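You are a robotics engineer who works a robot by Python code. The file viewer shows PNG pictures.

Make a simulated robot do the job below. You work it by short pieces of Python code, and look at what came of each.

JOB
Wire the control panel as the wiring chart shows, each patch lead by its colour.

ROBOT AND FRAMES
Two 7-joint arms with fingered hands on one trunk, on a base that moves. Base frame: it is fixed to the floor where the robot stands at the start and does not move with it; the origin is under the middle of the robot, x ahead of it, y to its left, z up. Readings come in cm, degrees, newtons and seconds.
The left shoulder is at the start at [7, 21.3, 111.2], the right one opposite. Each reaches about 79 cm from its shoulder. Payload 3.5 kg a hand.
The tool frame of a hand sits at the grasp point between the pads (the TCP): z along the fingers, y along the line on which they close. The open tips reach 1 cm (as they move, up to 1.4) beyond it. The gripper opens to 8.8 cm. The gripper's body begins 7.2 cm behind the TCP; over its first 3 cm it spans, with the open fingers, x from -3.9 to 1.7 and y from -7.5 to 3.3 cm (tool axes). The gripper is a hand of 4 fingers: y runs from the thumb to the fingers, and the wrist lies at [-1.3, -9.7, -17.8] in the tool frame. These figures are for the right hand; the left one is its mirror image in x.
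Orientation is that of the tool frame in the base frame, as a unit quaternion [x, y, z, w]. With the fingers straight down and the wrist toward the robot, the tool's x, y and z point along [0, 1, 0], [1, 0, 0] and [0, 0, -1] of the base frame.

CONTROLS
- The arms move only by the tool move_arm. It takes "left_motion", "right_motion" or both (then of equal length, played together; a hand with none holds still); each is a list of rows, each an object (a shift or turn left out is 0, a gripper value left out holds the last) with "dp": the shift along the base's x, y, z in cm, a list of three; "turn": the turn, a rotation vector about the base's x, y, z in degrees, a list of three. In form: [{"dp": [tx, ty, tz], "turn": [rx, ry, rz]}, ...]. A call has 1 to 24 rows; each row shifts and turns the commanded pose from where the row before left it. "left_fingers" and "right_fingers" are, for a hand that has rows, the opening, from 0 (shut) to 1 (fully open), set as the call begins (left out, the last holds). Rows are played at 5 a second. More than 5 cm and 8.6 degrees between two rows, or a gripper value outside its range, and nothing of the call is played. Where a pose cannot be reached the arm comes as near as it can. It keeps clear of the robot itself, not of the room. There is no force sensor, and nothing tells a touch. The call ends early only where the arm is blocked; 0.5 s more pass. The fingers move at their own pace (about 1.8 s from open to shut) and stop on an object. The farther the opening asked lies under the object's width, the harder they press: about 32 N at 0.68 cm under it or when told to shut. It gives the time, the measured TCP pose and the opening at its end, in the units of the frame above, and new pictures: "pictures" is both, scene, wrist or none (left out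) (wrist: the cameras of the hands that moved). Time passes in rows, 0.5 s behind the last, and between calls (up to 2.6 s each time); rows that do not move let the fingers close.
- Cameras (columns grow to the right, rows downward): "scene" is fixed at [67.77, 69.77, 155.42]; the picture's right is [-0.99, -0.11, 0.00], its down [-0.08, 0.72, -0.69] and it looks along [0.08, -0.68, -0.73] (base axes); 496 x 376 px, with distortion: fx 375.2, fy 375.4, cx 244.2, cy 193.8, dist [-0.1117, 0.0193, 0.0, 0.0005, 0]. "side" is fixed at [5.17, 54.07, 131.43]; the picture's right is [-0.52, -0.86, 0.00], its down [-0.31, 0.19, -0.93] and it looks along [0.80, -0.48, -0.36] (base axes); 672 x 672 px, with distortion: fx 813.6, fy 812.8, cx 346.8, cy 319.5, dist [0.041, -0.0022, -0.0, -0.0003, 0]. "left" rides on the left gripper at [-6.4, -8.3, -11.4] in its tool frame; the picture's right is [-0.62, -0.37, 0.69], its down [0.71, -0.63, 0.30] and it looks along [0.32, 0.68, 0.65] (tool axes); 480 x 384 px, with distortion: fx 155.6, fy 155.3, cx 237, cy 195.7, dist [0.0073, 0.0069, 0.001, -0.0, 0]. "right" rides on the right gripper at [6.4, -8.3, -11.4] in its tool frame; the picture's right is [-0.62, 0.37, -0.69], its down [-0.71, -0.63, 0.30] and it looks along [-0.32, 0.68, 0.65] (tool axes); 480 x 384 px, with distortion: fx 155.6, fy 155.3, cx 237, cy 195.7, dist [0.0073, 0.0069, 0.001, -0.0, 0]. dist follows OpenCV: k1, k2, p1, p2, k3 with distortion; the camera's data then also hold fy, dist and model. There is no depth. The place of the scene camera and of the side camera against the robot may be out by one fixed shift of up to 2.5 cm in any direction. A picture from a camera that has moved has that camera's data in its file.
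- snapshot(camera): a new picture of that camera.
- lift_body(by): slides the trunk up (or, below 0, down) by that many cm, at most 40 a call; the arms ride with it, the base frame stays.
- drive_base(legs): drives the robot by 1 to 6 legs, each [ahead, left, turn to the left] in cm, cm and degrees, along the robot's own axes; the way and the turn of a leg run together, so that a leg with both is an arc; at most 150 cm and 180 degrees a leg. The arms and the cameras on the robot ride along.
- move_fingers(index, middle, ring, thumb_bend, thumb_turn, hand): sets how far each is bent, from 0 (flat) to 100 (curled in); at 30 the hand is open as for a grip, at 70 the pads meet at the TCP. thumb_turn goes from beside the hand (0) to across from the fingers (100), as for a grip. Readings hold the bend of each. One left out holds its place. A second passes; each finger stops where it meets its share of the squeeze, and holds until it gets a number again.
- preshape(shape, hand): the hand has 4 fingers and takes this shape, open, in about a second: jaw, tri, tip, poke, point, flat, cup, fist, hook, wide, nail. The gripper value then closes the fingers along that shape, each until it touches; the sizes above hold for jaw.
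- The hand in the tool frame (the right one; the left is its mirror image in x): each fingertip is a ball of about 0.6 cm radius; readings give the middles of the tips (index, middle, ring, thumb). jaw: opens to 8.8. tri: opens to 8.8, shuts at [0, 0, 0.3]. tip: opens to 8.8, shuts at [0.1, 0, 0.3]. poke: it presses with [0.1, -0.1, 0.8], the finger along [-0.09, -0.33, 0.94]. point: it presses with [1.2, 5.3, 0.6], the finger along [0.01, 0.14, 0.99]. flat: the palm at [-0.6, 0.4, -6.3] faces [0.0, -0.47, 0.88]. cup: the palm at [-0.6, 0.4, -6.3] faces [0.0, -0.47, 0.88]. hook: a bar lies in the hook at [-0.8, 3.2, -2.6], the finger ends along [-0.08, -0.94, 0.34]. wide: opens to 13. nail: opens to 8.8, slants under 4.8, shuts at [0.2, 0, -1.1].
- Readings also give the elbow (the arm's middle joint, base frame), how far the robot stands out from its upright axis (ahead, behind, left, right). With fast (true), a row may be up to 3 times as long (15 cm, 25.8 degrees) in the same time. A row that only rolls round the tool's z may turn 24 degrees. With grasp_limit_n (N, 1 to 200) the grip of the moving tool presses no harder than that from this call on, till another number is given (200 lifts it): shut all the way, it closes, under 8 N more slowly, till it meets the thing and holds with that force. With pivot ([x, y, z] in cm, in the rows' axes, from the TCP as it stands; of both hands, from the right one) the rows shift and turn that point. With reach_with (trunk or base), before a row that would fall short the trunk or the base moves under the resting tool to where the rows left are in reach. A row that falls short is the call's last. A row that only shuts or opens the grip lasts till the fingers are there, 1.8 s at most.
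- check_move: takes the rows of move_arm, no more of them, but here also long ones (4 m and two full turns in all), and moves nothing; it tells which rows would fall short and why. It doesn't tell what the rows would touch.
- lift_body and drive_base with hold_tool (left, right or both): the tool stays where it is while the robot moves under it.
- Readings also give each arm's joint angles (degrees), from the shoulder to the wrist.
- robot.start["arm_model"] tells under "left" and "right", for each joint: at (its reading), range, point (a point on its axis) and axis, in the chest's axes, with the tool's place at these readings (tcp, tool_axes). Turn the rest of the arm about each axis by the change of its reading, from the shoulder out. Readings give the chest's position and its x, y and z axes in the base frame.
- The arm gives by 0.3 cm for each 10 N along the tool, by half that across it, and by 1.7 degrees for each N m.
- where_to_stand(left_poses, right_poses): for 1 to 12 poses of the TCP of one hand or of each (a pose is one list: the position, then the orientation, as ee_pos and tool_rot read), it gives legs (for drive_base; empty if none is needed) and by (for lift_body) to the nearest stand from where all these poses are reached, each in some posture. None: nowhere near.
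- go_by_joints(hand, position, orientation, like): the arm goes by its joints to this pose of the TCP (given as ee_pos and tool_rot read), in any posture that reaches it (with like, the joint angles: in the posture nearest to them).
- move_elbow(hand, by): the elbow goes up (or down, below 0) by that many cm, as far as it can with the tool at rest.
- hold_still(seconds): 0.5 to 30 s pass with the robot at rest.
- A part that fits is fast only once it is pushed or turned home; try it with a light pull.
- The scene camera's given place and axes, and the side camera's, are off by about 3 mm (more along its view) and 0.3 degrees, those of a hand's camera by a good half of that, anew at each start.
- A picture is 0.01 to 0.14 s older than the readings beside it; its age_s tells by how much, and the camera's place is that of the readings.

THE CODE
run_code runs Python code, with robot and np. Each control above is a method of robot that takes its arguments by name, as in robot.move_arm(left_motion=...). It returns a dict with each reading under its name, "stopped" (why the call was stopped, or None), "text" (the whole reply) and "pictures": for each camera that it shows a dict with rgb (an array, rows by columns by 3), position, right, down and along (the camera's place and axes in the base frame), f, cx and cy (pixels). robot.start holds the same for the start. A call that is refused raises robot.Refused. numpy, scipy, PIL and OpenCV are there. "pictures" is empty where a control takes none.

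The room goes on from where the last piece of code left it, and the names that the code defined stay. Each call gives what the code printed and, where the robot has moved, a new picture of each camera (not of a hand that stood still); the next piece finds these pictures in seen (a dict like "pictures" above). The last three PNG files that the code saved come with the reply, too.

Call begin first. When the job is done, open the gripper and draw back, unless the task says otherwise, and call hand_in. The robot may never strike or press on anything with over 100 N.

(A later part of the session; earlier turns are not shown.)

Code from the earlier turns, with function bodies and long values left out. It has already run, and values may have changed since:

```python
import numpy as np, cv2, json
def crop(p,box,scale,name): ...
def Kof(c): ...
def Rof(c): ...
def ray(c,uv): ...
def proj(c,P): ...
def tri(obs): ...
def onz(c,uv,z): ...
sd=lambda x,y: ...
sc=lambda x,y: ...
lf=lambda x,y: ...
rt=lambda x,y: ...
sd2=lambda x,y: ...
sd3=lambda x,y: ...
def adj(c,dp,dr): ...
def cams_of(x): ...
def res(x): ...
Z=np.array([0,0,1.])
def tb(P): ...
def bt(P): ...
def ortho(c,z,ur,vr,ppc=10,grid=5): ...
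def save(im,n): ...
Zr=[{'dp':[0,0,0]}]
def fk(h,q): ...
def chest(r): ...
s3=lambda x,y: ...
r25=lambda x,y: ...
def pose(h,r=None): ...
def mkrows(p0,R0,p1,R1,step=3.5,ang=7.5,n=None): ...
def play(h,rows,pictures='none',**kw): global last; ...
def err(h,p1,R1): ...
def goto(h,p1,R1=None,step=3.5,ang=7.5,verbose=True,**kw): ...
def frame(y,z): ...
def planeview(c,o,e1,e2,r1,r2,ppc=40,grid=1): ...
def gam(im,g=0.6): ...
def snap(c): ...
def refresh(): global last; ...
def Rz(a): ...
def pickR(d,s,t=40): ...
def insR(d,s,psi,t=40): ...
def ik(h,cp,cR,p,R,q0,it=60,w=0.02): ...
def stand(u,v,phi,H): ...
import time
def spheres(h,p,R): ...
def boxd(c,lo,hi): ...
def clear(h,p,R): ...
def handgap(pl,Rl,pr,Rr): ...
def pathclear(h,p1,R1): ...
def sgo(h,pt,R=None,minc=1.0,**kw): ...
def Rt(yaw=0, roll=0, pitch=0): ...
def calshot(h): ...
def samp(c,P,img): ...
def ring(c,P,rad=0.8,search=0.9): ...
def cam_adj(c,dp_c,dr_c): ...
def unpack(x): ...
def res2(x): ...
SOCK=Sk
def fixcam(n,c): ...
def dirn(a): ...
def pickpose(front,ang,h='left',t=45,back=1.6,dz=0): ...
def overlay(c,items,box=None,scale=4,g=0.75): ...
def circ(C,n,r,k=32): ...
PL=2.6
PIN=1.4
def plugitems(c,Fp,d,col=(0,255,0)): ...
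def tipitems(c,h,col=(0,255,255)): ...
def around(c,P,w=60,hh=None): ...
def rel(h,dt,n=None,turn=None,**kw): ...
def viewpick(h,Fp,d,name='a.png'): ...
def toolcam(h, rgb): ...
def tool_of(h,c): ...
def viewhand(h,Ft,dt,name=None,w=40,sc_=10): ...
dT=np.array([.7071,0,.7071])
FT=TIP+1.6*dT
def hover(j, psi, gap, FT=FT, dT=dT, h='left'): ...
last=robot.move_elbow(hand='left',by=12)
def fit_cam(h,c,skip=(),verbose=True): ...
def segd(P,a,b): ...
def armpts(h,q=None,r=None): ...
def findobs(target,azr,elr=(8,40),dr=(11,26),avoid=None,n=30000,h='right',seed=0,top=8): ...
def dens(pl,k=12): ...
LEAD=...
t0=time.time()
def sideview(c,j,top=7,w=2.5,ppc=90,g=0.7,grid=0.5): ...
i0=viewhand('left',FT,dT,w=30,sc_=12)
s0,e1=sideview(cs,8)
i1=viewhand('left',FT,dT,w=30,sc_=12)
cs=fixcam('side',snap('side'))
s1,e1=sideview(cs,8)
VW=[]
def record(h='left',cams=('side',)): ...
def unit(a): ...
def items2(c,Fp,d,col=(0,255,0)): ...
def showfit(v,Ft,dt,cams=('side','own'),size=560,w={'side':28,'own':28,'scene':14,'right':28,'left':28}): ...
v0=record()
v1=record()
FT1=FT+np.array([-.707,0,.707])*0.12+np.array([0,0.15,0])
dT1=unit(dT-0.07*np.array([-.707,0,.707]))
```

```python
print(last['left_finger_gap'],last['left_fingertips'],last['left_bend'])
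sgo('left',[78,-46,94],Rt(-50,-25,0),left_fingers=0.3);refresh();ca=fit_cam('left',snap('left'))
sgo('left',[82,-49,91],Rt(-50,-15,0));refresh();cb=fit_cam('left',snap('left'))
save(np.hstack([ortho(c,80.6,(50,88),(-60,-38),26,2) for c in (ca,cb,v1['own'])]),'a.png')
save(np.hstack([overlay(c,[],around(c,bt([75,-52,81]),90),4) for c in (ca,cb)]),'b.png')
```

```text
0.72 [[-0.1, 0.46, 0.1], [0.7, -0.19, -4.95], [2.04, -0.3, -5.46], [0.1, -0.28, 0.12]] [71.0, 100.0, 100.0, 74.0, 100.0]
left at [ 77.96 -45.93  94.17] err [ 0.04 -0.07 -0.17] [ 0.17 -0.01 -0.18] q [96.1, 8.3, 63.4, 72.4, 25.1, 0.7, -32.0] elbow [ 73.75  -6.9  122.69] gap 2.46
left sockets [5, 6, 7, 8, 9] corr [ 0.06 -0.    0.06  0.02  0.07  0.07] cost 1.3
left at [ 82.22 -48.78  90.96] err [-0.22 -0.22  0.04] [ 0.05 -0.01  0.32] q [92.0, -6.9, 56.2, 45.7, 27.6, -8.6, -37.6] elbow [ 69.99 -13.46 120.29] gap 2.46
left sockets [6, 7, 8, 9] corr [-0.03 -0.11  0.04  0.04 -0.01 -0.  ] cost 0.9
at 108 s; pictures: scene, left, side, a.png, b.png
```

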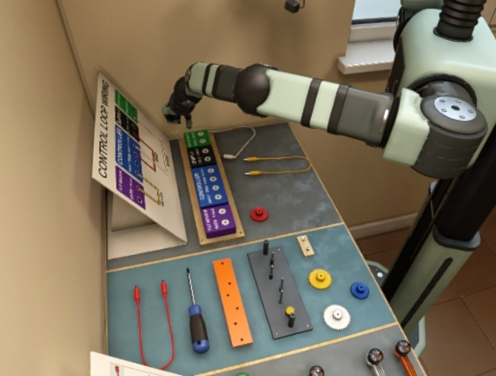

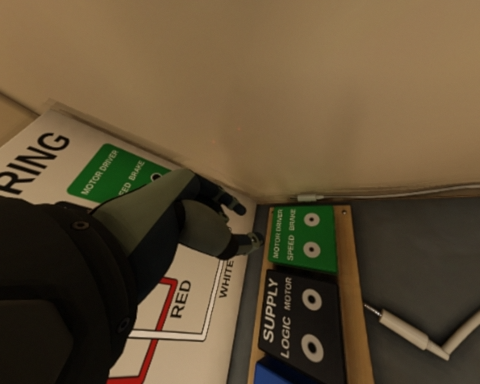

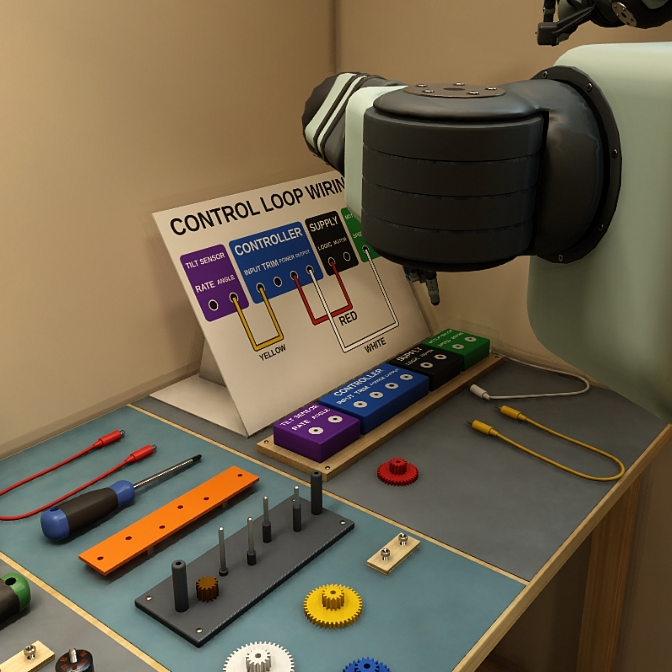

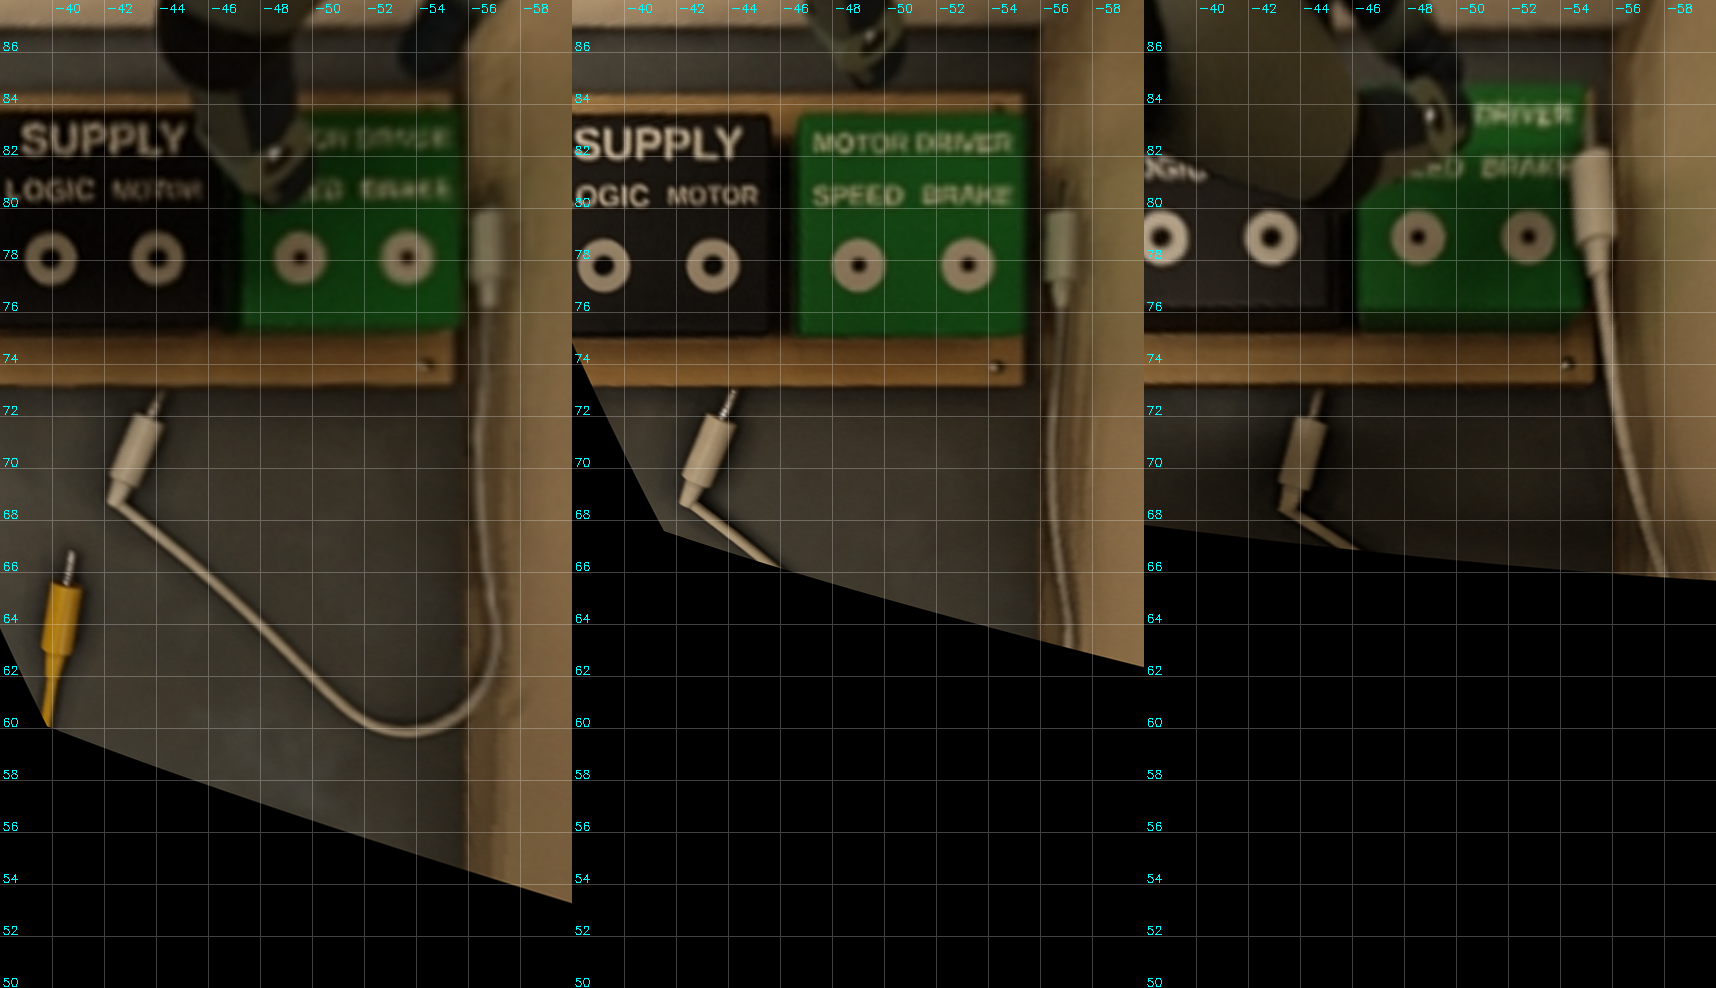

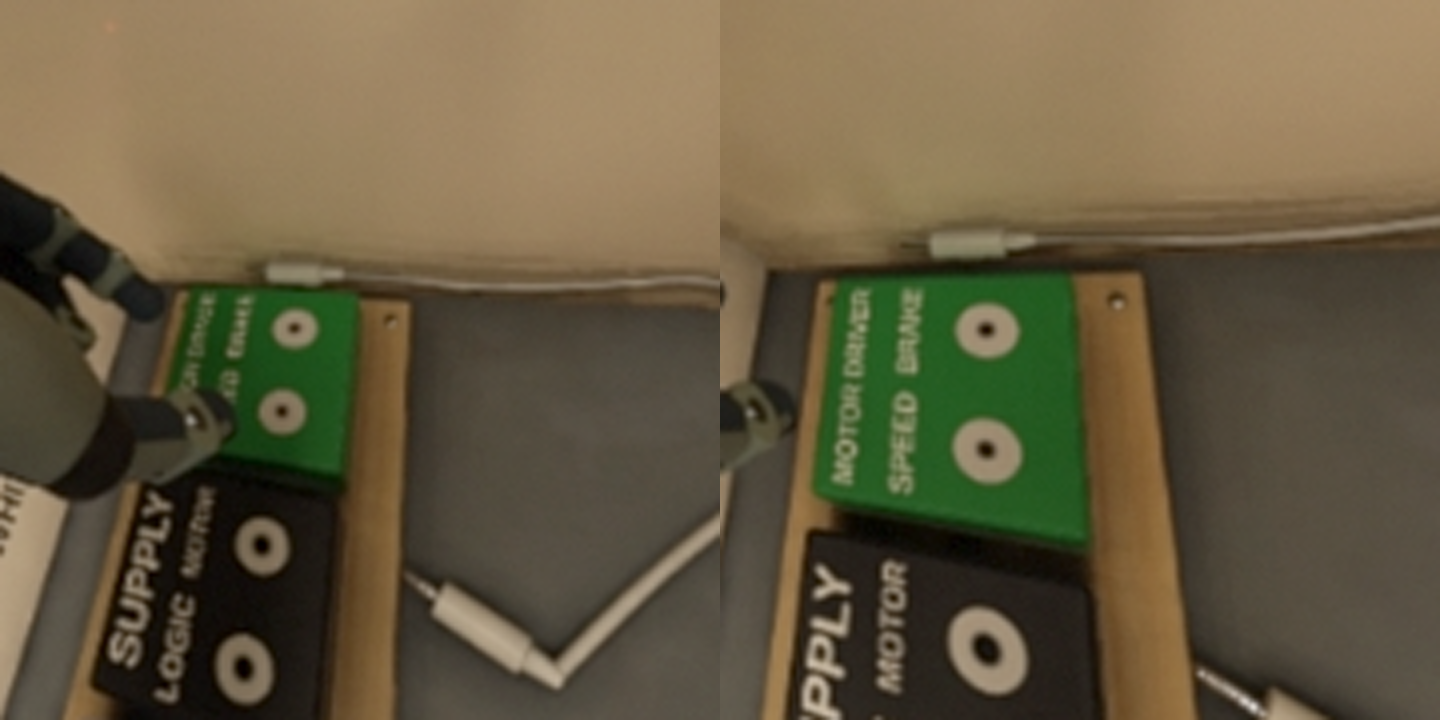

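```python
def bx(c,P,w,s,x,y):
    b=around(c,P,w);return (b[0]+(x+.5)/s-.5,b[1]+(y+.5)/s-.5)
Pq=bt([75,-52,81])
for a,b in [((267,273),(930-720,245)),((325,274),(1004-720,242)),((343,274),(1035-720,240))]:
    P,e=tri([(ca,bx(ca,Pq,90,4,*a)),(cb,bx(cb,Pq,90,4,*b))]);print(tb(P),e)
print(tb(ca['position']),tb(cb['position']))
sgo('left',[80,-52,92],Rt(10,-25,0),minc=1.5);refresh();cc=fit_cam('left',snap('left'));print(tb(cc['position']))
save(np.hstack([ortho(c,80.6,(54,88),(-60,-38),28,2) for c in (cb,cc)]),'a.png')
```

```text
[ 80.22 -57.42  79.42] [0.04, 0.04]
[ 77.36 -57.52  79.27] [0.06, 0.06]
[ 76.21 -56.78  80.57] [0.01, 0.01]
[ 71.73 -39.81 107.16] [ 74.18 -44.2  103.68]
Traceback (most recent call last):
  File "code31", line 8, in <module>
    sgo('left',[80,-52,92],Rt(10,-25,0),minc=1.5);refresh();cc=fit_cam('left',snap('left'));print(tb(cc['position']))
    ~~~^^^^^^^^^^^^^^^^^^^^^^^^^^^^^^^^^^^^^^^^^^
  File "code15", line 23, in sgo
    if min(c.values())<minc: raise Exception('clearance %s'%c)
                             ^^^^^^^^^^^^^^^^^^^^^^^^^^^^^^^^^
Exception: clearance {'table': 10.1, 'panel': 6.3, 'wall': 0.5, 'back': 19.4, 'chart': 6.6, 'posts': 33.0, 'other': np.float64(14.3)}
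at 108 s; pictures: none, as the robot has not moved
```

```python
sgo('left',[82,-47.5,91],Rt(-15,0,0),minc=1.5);refresh();cc=fit_cam('left',snap('left'));print(tb(cc['position']))
save(np.hstack([ortho(c,80.0,(54,88),(-60,-38),28,2) for c in (ca,cb,cc)]),'a.png')
```

```text
left at [ 81.99 -47.64  90.92] err [0.01 0.14 0.08] [ 0.26  0.   -0.1 ] q [77.7, -23.1, 110.8, 17.9, 48.7, 52.3, -63.0] elbow [ 63.41 -18.81 116.54] gap 2.46
left sockets [4, 5, 6, 7, 8, 9] corr [ 0.   -0.01 -0.02  0.02  0.01  0.04] cost 0.3
[ 71.99 -51.59 102.42]
at 111 s; pictures: scene, left, side, a.png
```

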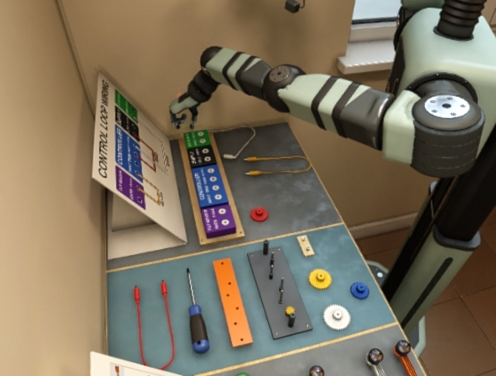

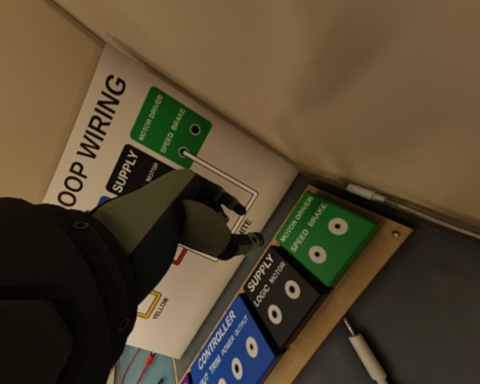

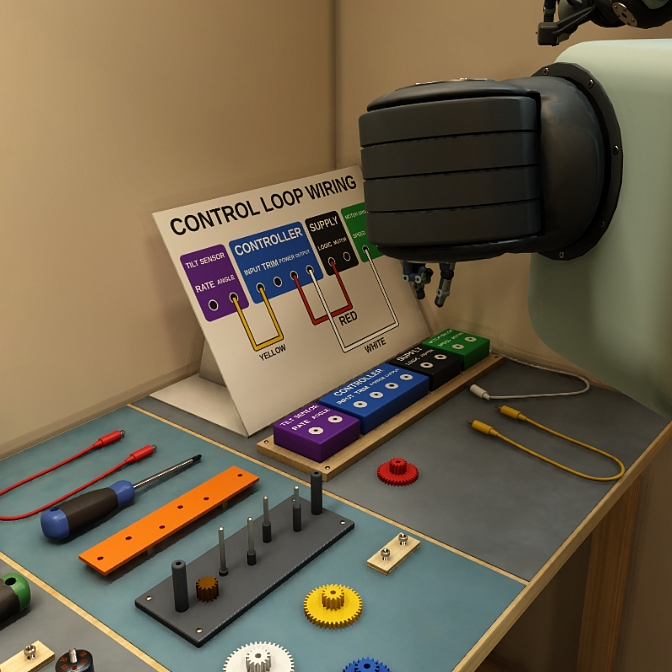

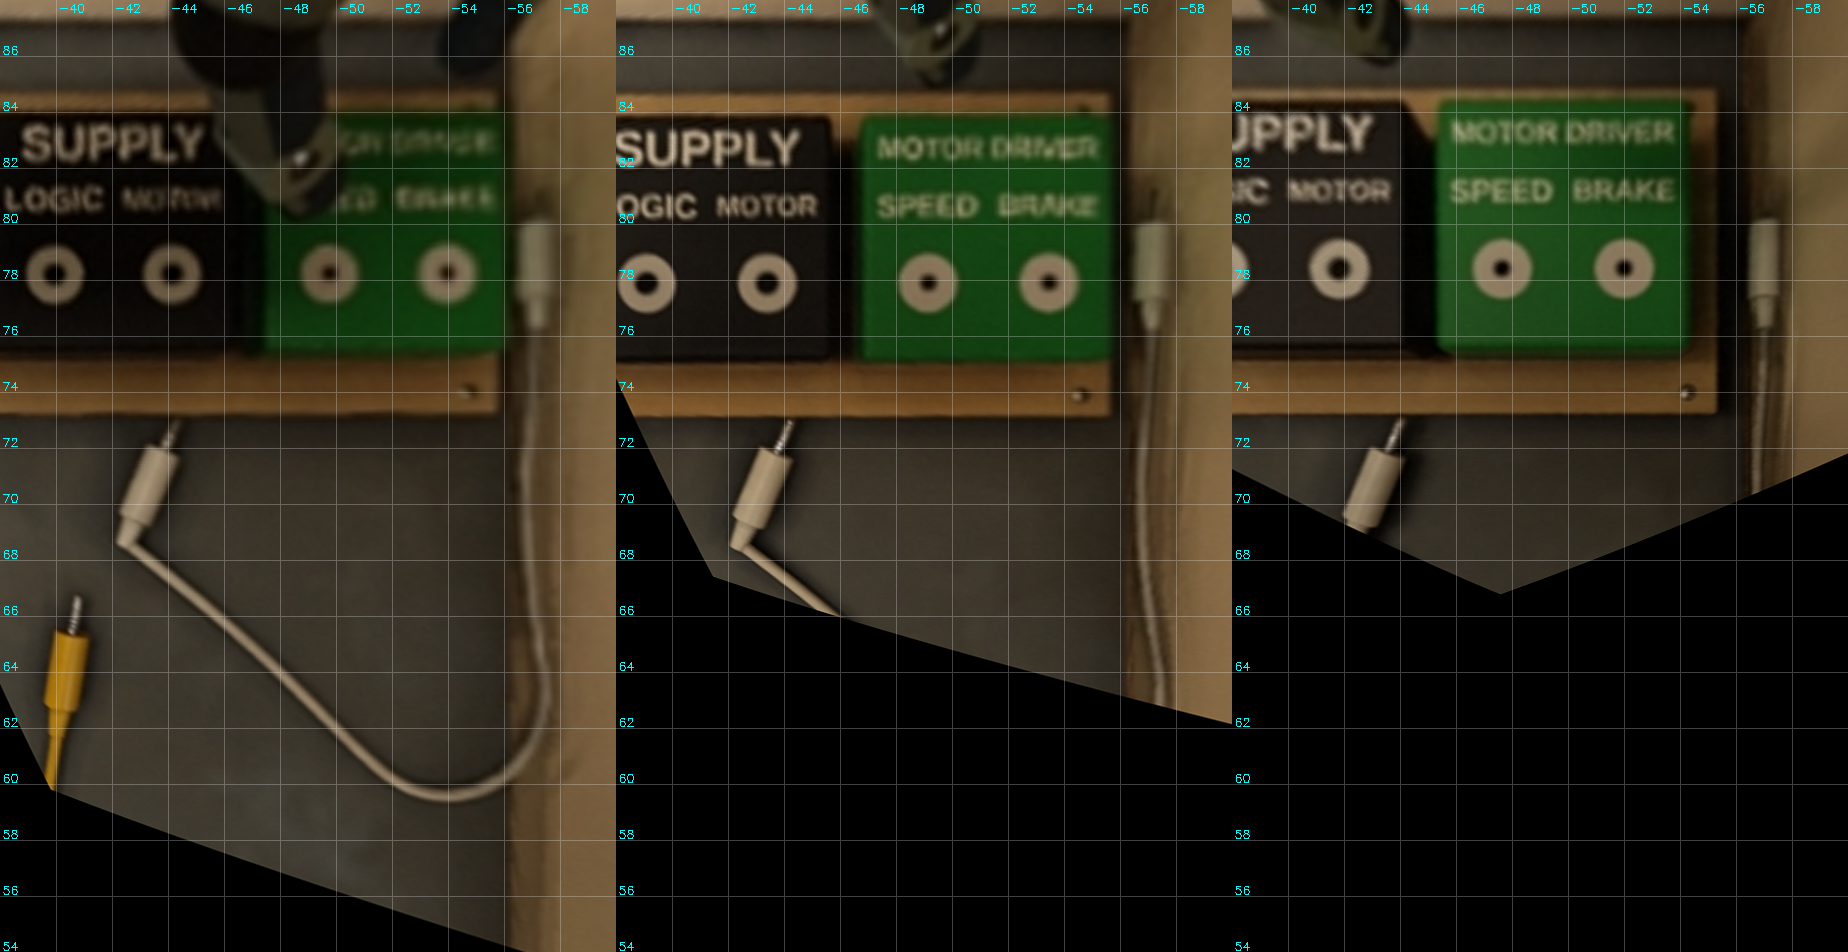

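```python
def chk(h,pt,R,extra=[]):
    rows=mkrows(*pose(h),bt(pt),R)
    if len(rows)+len(extra)>24: rows=mkrows(*pose(h),bt(pt),R,n=24-len(extra))
    tx=robot.check_move(**{h+'_motion':rows+extra})['text'].split('\n')[0]
    if not tx.startswith('every'): print(tx)
    return tx.startswith('every')
sgo('left',[72,-38,93],Rt(-50,-20,0))
last=robot.lift_body(by=-5,hold_tool='left')
FY1=np.array([66.4,-34.6,80.6]);aY1=-8
pY,RY=pickpose(FY1,aY1)
if chk('left',pY+[0,0,2],RY,[{'dp':[0,0,-2.3]}]):
    sgo('left',pY+[0,0,2],RY,left_fingers=0.27);refresh()
    c=fixcam('left',snap('left'));print(tb(tool_of('left',c)[0]))
    save(overlay(c,items2(c,bt(FY1),dirn(aY1)),around(c,bt(FY1),45),10),'a.png')
```

```text
left at [ 71.9  -37.93  92.97] err [ 0.1  -0.07  0.03] [ 0.02 -0.01 -0.08] q [69.6, 23.3, 104.2, 99.1, 55.8, 32.6, -48.5] elbow [ 75.11   0.87 112.3 ] gap 2.46
left at [ 64.67 -34.45  82.84] err [-0.07  0.05 -0.03] [-0.23  0.29 -0.15] q [80.0, 4.9, 68.5, 114.6, 54.5, 73.1, -81.4] elbow [ 72.72  -8.2  109.78] gap 2.37
[ 64.49 -34.36  82.81]
at 118 s; pictures: scene, right, left, side, a.png
```

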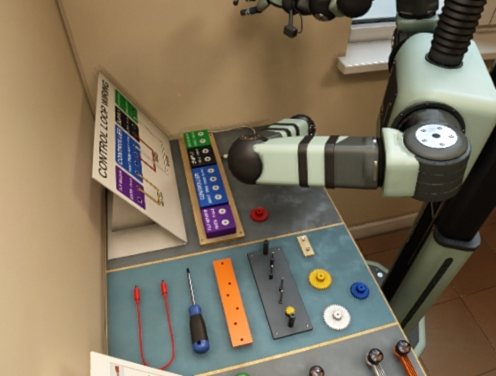

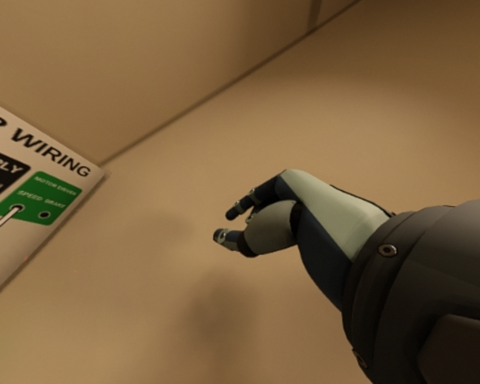

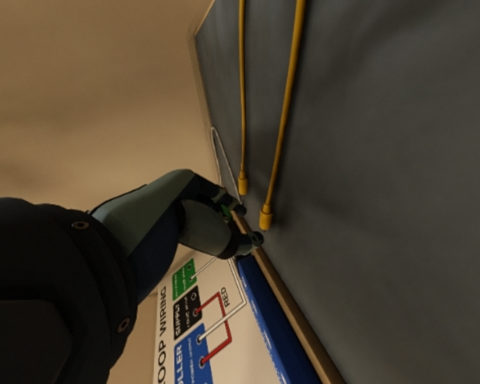

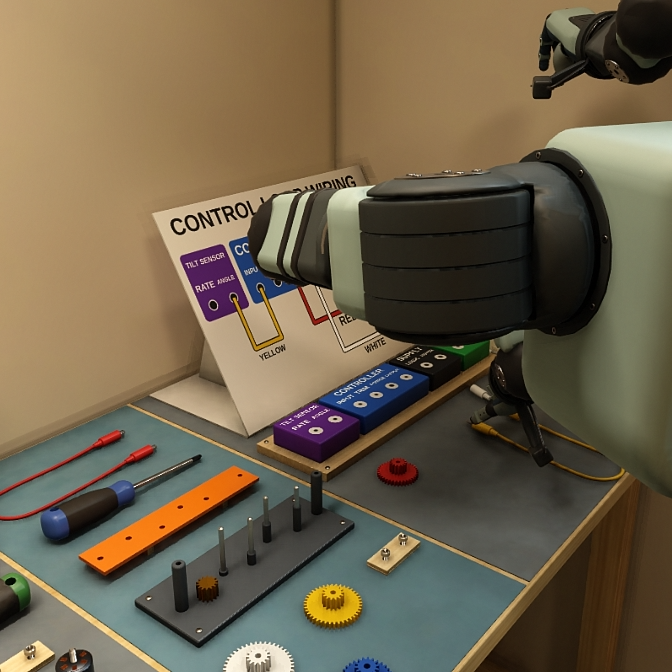

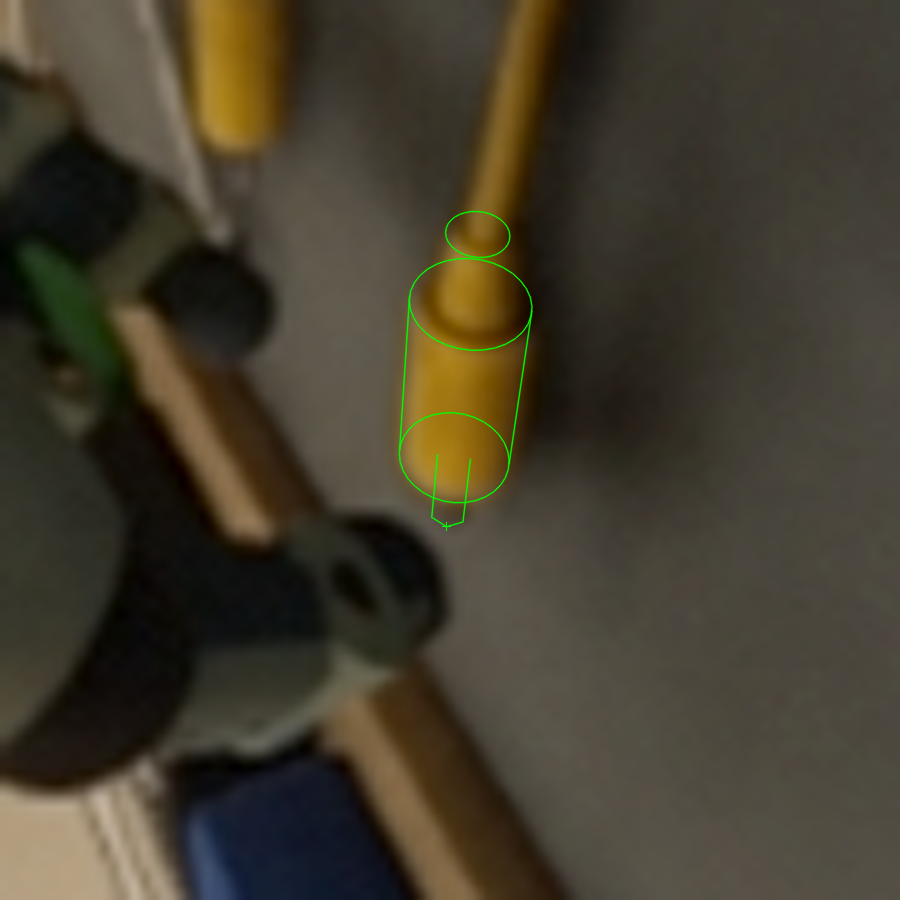

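```python
def ymask(rgb):
    a=rgb.astype(float);return np.clip((a[...,0]-a[...,2])/(a.sum(2)+20)-0.22,0,0.2)/0.2
def rowc(rgb,r,x0=232,x1=266):
    m=ymask(rgb)[r:r+2,x0:x1].mean(0);return round(float((m*np.arange(x0,x1)).sum()/(m.sum()+1e-9)),2),round(float(m.sum()),1)
def strip(imgs,name,w=26,s=8,per=4,h='left'):
    out=[]
    for rgb in imgs:
        c=toolcam(h,rgb);out.append(overlay(c,items2(c,FT,dT),around(c,np.zeros(3),w),s,g=0.65))
    while len(out)%per: out.append(np.zeros_like(out[0]))
    save(np.vstack([np.hstack(out[i:i+per]) for i in range(0,len(out),per)]),name)
print(proj(toolcam('left',None),[FT-dT*PL,FT-dT*1.6,FT]))
imgs=[]
for dz in [-1.8,-0.15,-0.15,-0.15,-0.15]:
    play('left',[{'dp':[0,0,dz/2]}]*2+Zr,pictures='wrist');c=fixcam('left',last['pictures']['left']);imgs.append(c['rgb'])
    print(dz,tb(pose('left')[0]),tb(tool_of('left',c)[0]),rowc(c['rgb'],218),rowc(c['rgb'],225),last['left_fingertips'][0],last['left_fingertips'][3])
strip(imgs,'a.png',per=3)
```

```text
[[247.22 215.83]
 [247.32 222.09]
 [247.46 231.04]]
-1.8 [ 64.64 -34.44  81.06] [ 64.5  -34.47  81.1 ] (248.7, 11.0) (246.35, 14.4) [0.11, 1.8, 0.35] [0.02, -1.85, 0.21]
-0.15 [ 64.6  -34.29  80.95] [ 64.46 -34.32  80.95] (248.38, 10.3) (246.37, 13.5) [0.11, 1.8, 0.35] [0.02, -1.85, 0.21]
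-0.15 [ 64.6  -34.46  80.86] [ 64.35 -34.28  80.79] (248.15, 10.8) (246.04, 13.1) [0.11, 1.8, 0.35] [0.02, -1.76, 0.23]
-0.15 [ 64.6  -34.49  80.83] [ 64.37 -34.37  80.75] (247.81, 11.0) (245.94, 13.4) [-0.02, 1.8, 0.28] [0.09, -1.92, 0.35]
-0.15 [ 64.58 -34.5   80.83] [ 64.43 -34.43  80.81] (248.01, 11.2) (246.05, 13.0) [0.02, 1.59, 0.28] [0.11, -1.88, 0.21]
at 122 s; pictures: scene, left, side, a.png
```

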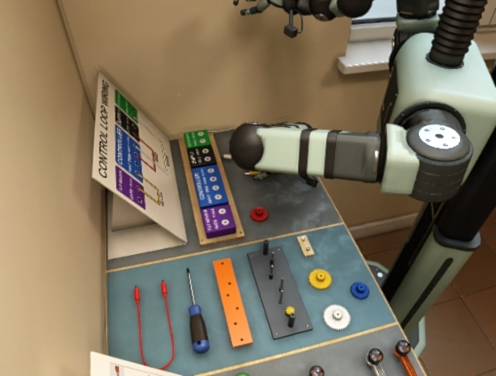

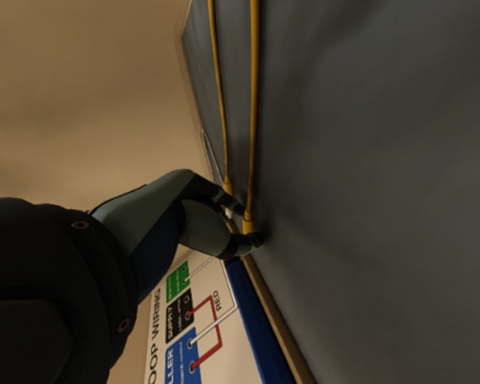

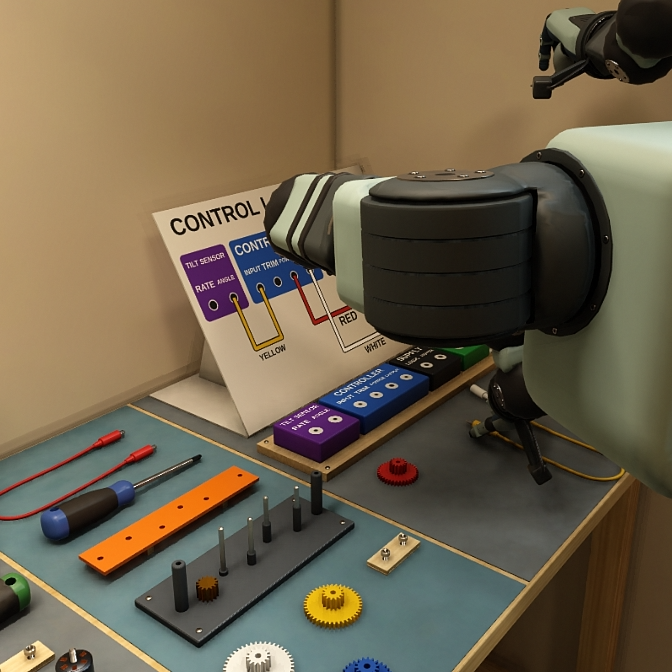

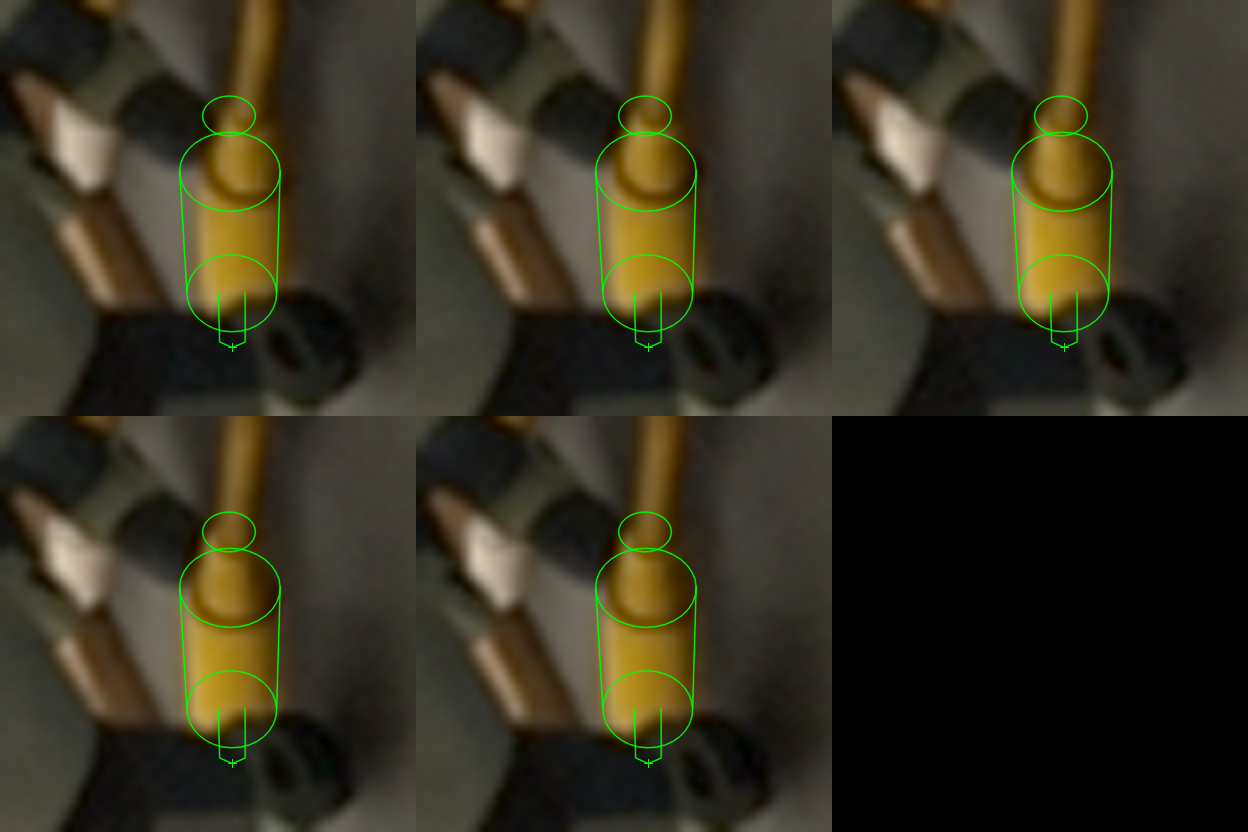

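```python
def tinfo(h='left'): 
    t=last[h+'_fingertips'];return last['time_s'],last[h+'_finger_gap'],t[0],t[3]
rel('left',[0,0,0.1],1)
imgs=[]
play('left',Zr*6,left_fingers=0,grasp_limit_n=6,pictures='wrist');imgs.append(last['pictures']['left']['rgb']);print(tinfo())
play('left',[{'dp':[0,0,0.6]}]*2,pictures='wrist');imgs.append(last['pictures']['left']['rgb']);print(tinfo())
for i in range(6):
    last=robot.hold_still(seconds=3);imgs.append(snap('left')['rgb']);print(tinfo(),rowc(imgs[-1],214),rowc(imgs[-1],208))
strip(imgs,'a.png')
```

```text
left at [ 64.75 -34.4   80.92] gap 2.59
(124.4, 1.71, [-0.12, 1.14, 0.22], [0.03, -1.05, 0.11])
(125.3, 1.45, [-0.12, 1.14, 0.22], [0.01, -1.12, 0.22])
(128.3, 0.97, [-0.11, 0.97, 0.31], [-0.02, -0.98, 0.12]) (249.33, 11.3) (250.32, 5.3)
(131.3, 0.97, [-0.11, 0.97, 0.31], [-0.02, -0.98, 0.12]) (249.21, 11.1) (250.25, 5.0)
(134.3, 0.97, [-0.11, 0.97, 0.31], [-0.02, -0.98, 0.12]) (249.51, 11.5) (250.36, 5.4)
(137.3, 0.7, [-0.11, 0.97, 0.31], [-0.08, -0.99, 0.36]) (249.32, 12.1) (250.37, 5.1)
(140.3, 0.73, [-0.09, 0.98, 0.46], [-0.05, -1.0, 0.21]) (249.23, 11.6) (250.27, 5.1)
(143.3, 0.73, [-0.09, 0.98, 0.46], [-0.05, -1.0, 0.21]) (249.29, 11.8) (250.39, 5.0)
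at 143 s; pictures: scene, left, side, a.png
```

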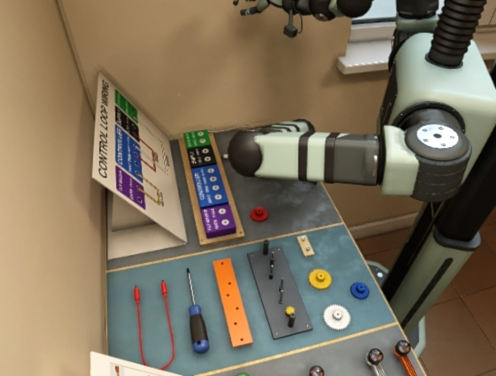

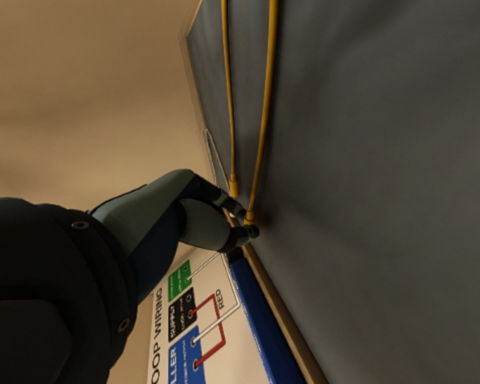

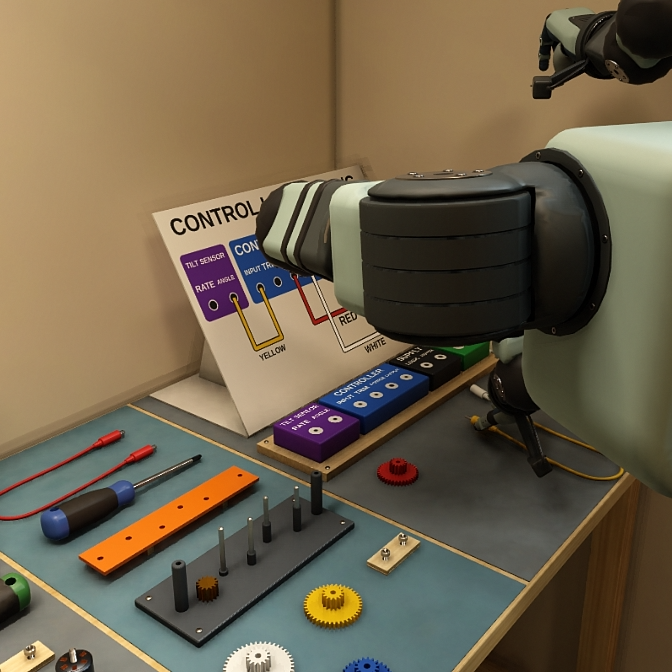

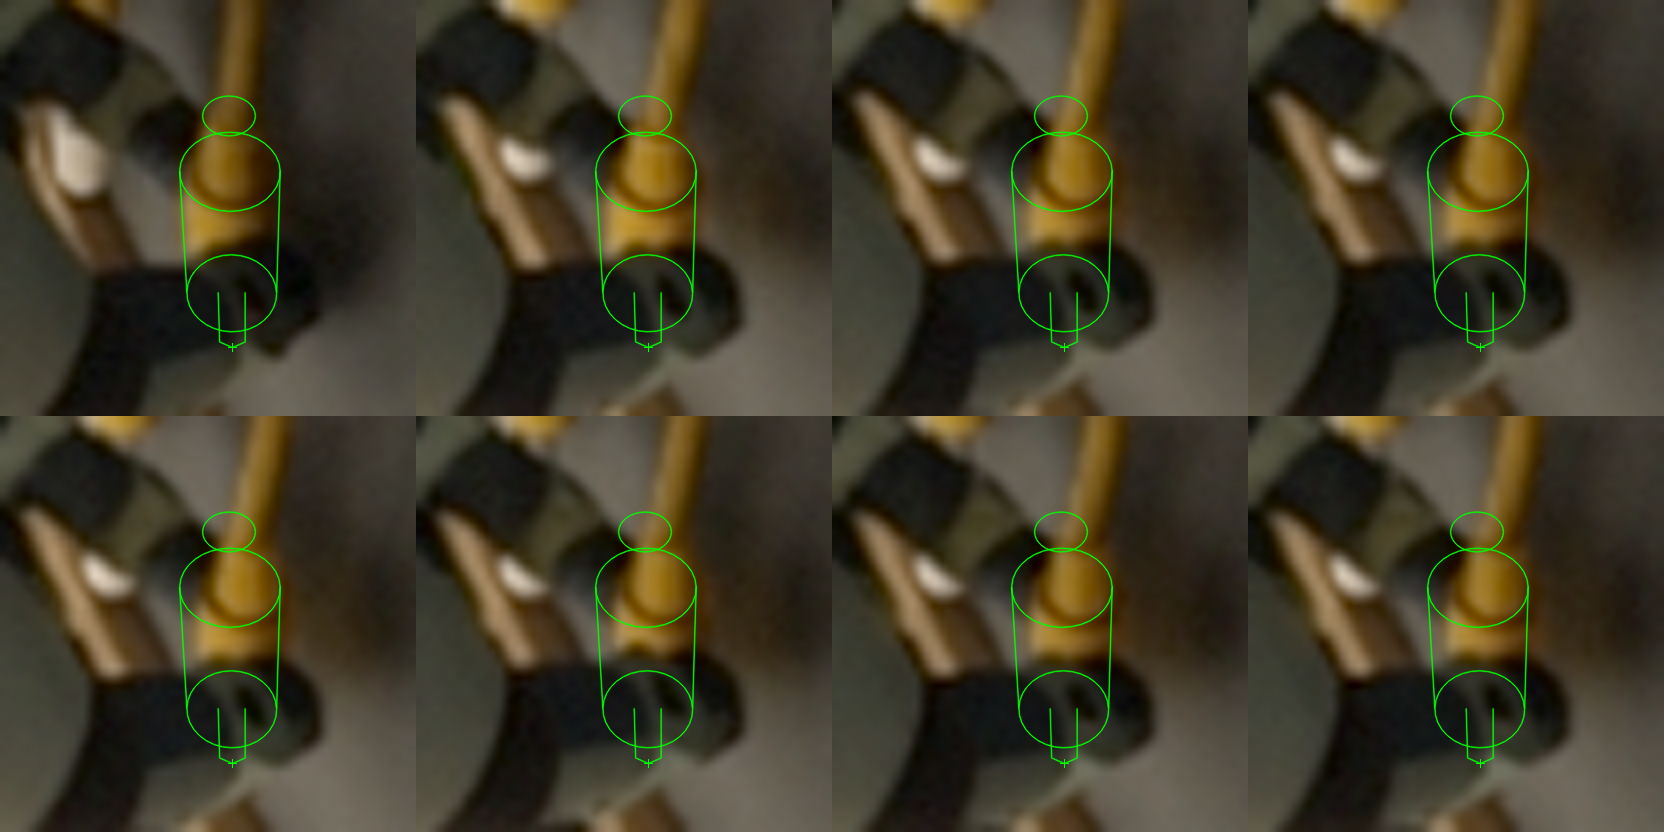

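```python
imgs=[]
play('left',Zr*2,left_fingers=0,grasp_limit_n=10,pictures='wrist');imgs.append(last['pictures']['left']['rgb']);print(tinfo(),rowc(imgs[-1],214),rowc(imgs[-1],208))
for i in range(7):
    last=robot.hold_still(seconds=2);imgs.append(snap('left')['rgb']);print(tinfo(),rowc(imgs[-1],214),rowc(imgs[-1],208))
    if rowc(imgs[-1],214)[0]>251: break
strip(imgs,'a.png')
```

```text
(144.0, 0.61, [-0.07, 0.92, 0.44], [-0.15, -1.04, 0.34]) (250.51, 12.5) (250.21, 5.6)
(146.0, 0.61, [-0.07, 0.92, 0.44], [-0.15, -1.04, 0.34]) (250.26, 12.4) (250.76, 5.5)
(148.0, 0.85, [-0.09, 0.87, 0.31], [-0.01, -1.11, 0.28]) (250.21, 11.4) (251.91, 5.4)
(150.0, 0.85, [-0.09, 0.87, 0.31], [-0.01, -1.11, 0.28]) (250.11, 11.5) (252.01, 5.4)
(152.0, 0.81, [-0.09, 0.87, 0.31], [-0.03, -1.06, 0.21]) (249.62, 11.7) (251.4, 5.1)
(154.0, 0.81, [-0.09, 0.87, 0.31], [-0.03, -1.06, 0.21]) (249.57, 11.7) (251.2, 5.1)
(156.0, 0.81, [-0.09, 0.87, 0.31], [-0.03, -1.06, 0.21]) (249.33, 11.4) (251.19, 5.2)
(158.0, 0.81, [-0.09, 0.87, 0.31], [-0.03, -1.06, 0.21]) (250.02, 12.3) (251.25, 5.3)
at 158 s; pictures: scene, side, a.png
```

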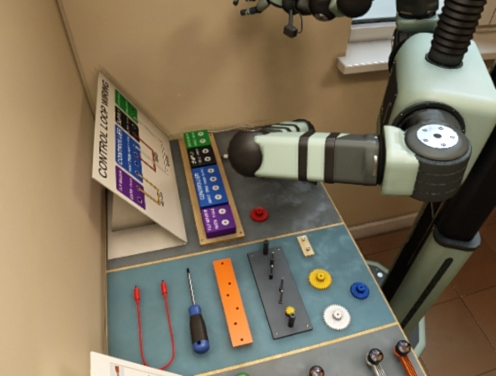

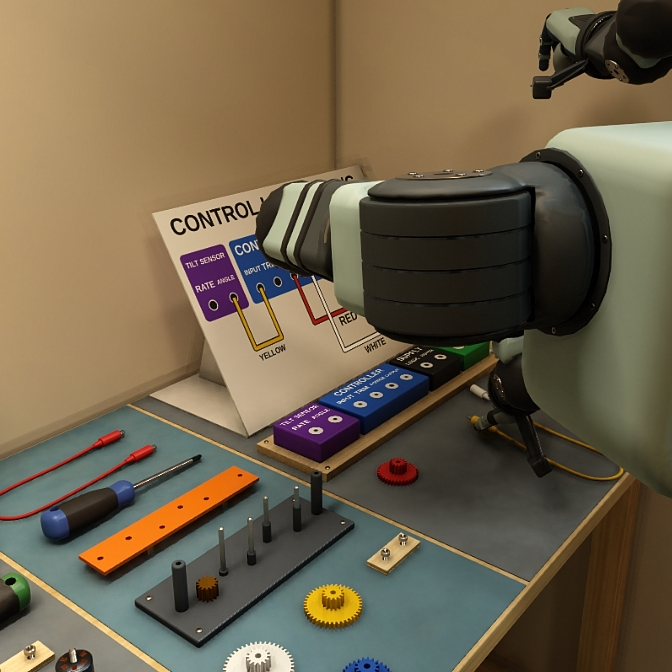

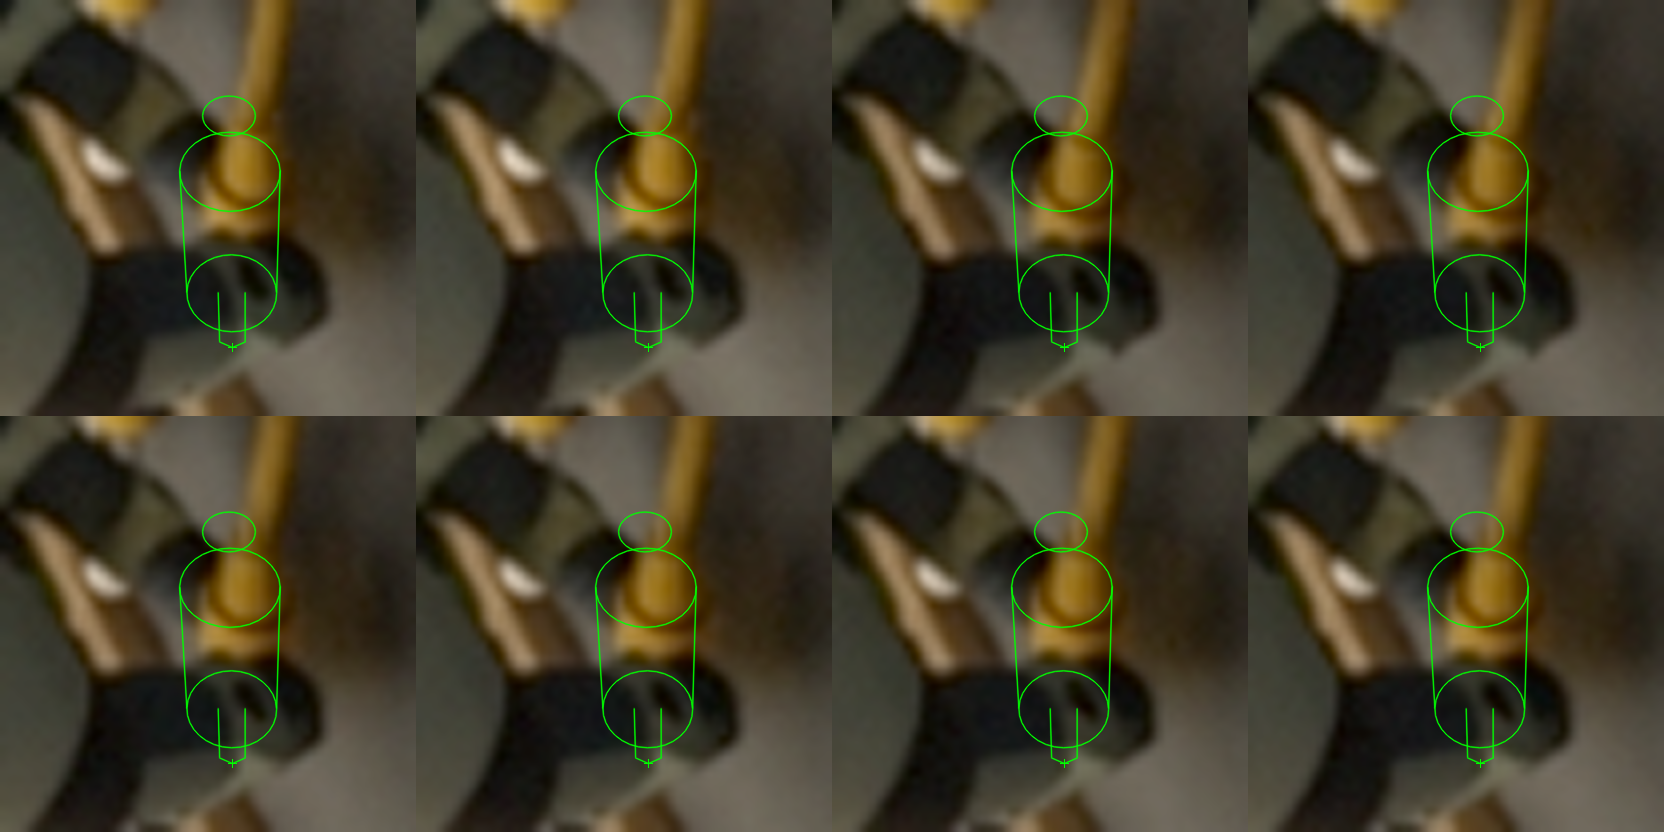

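```python
rel('left',[0,0,-0.95],2)
play('left',Zr*3,left_fingers=0.27)
rel('left',[0,0,4],3)
FW1=np.array([71.95,-43.65,80.6]);aW1=-22
save(np.hstack([overlay(c,items2(c,bt(FW1),dirn(aW1)),around(c,bt(FW1),45),6) for c in (ca,cb,cc)]),'b.png')
def approach(F,a,h='left',up=2.0,t=45,back=1.6,g=0.27):
    p,R=pickpose(F,a,h,t,back);print(clear(h,bt(p),R))
    if chk(h,p+[0,0,up],R,[{'dp':[0,0,-up-.3]}]):
        sgo(h,p+[0,0,up],R,minc=0.8,**{h+'_fingers':g});refresh()
        c=fixcam(h,snap(h));print('want',p+[0,0,up],'cam says',tb(tool_of(h,c)[0]))
        save(overlay(c,items2(c,bt(F),dirn(a)),around(c,bt(F),45),10),'a.png');return c
c=approach(FW1,aW1)
```

```text
left at [ 64.62 -34.56  81.03] gap 0.72
left at [ 64.78 -34.34  84.88] gap 2.41
{'table': (-0.1, 0), 'panel': (1.7, 1), 'wall': (11.4, 11), 'back': (36.3, 1), 'chart': (13.7, 1), 'posts': (18.9, 16)}
left at [ 70.38 -43.31  82.83] err [-0.13  0.29 -0.02] [-0.03  0.2   0.1 ] q [98.0, -3.4, 44.0, 96.4, 7.0, 42.0, -104.4] elbow [ 71.11 -11.88 118.17] gap 2.41
want [ 70.25 -43.02  82.81] cam says [ 70.01 -43.04  82.67]
at 165 s; pictures: scene, left, side, b.png, a.png
```

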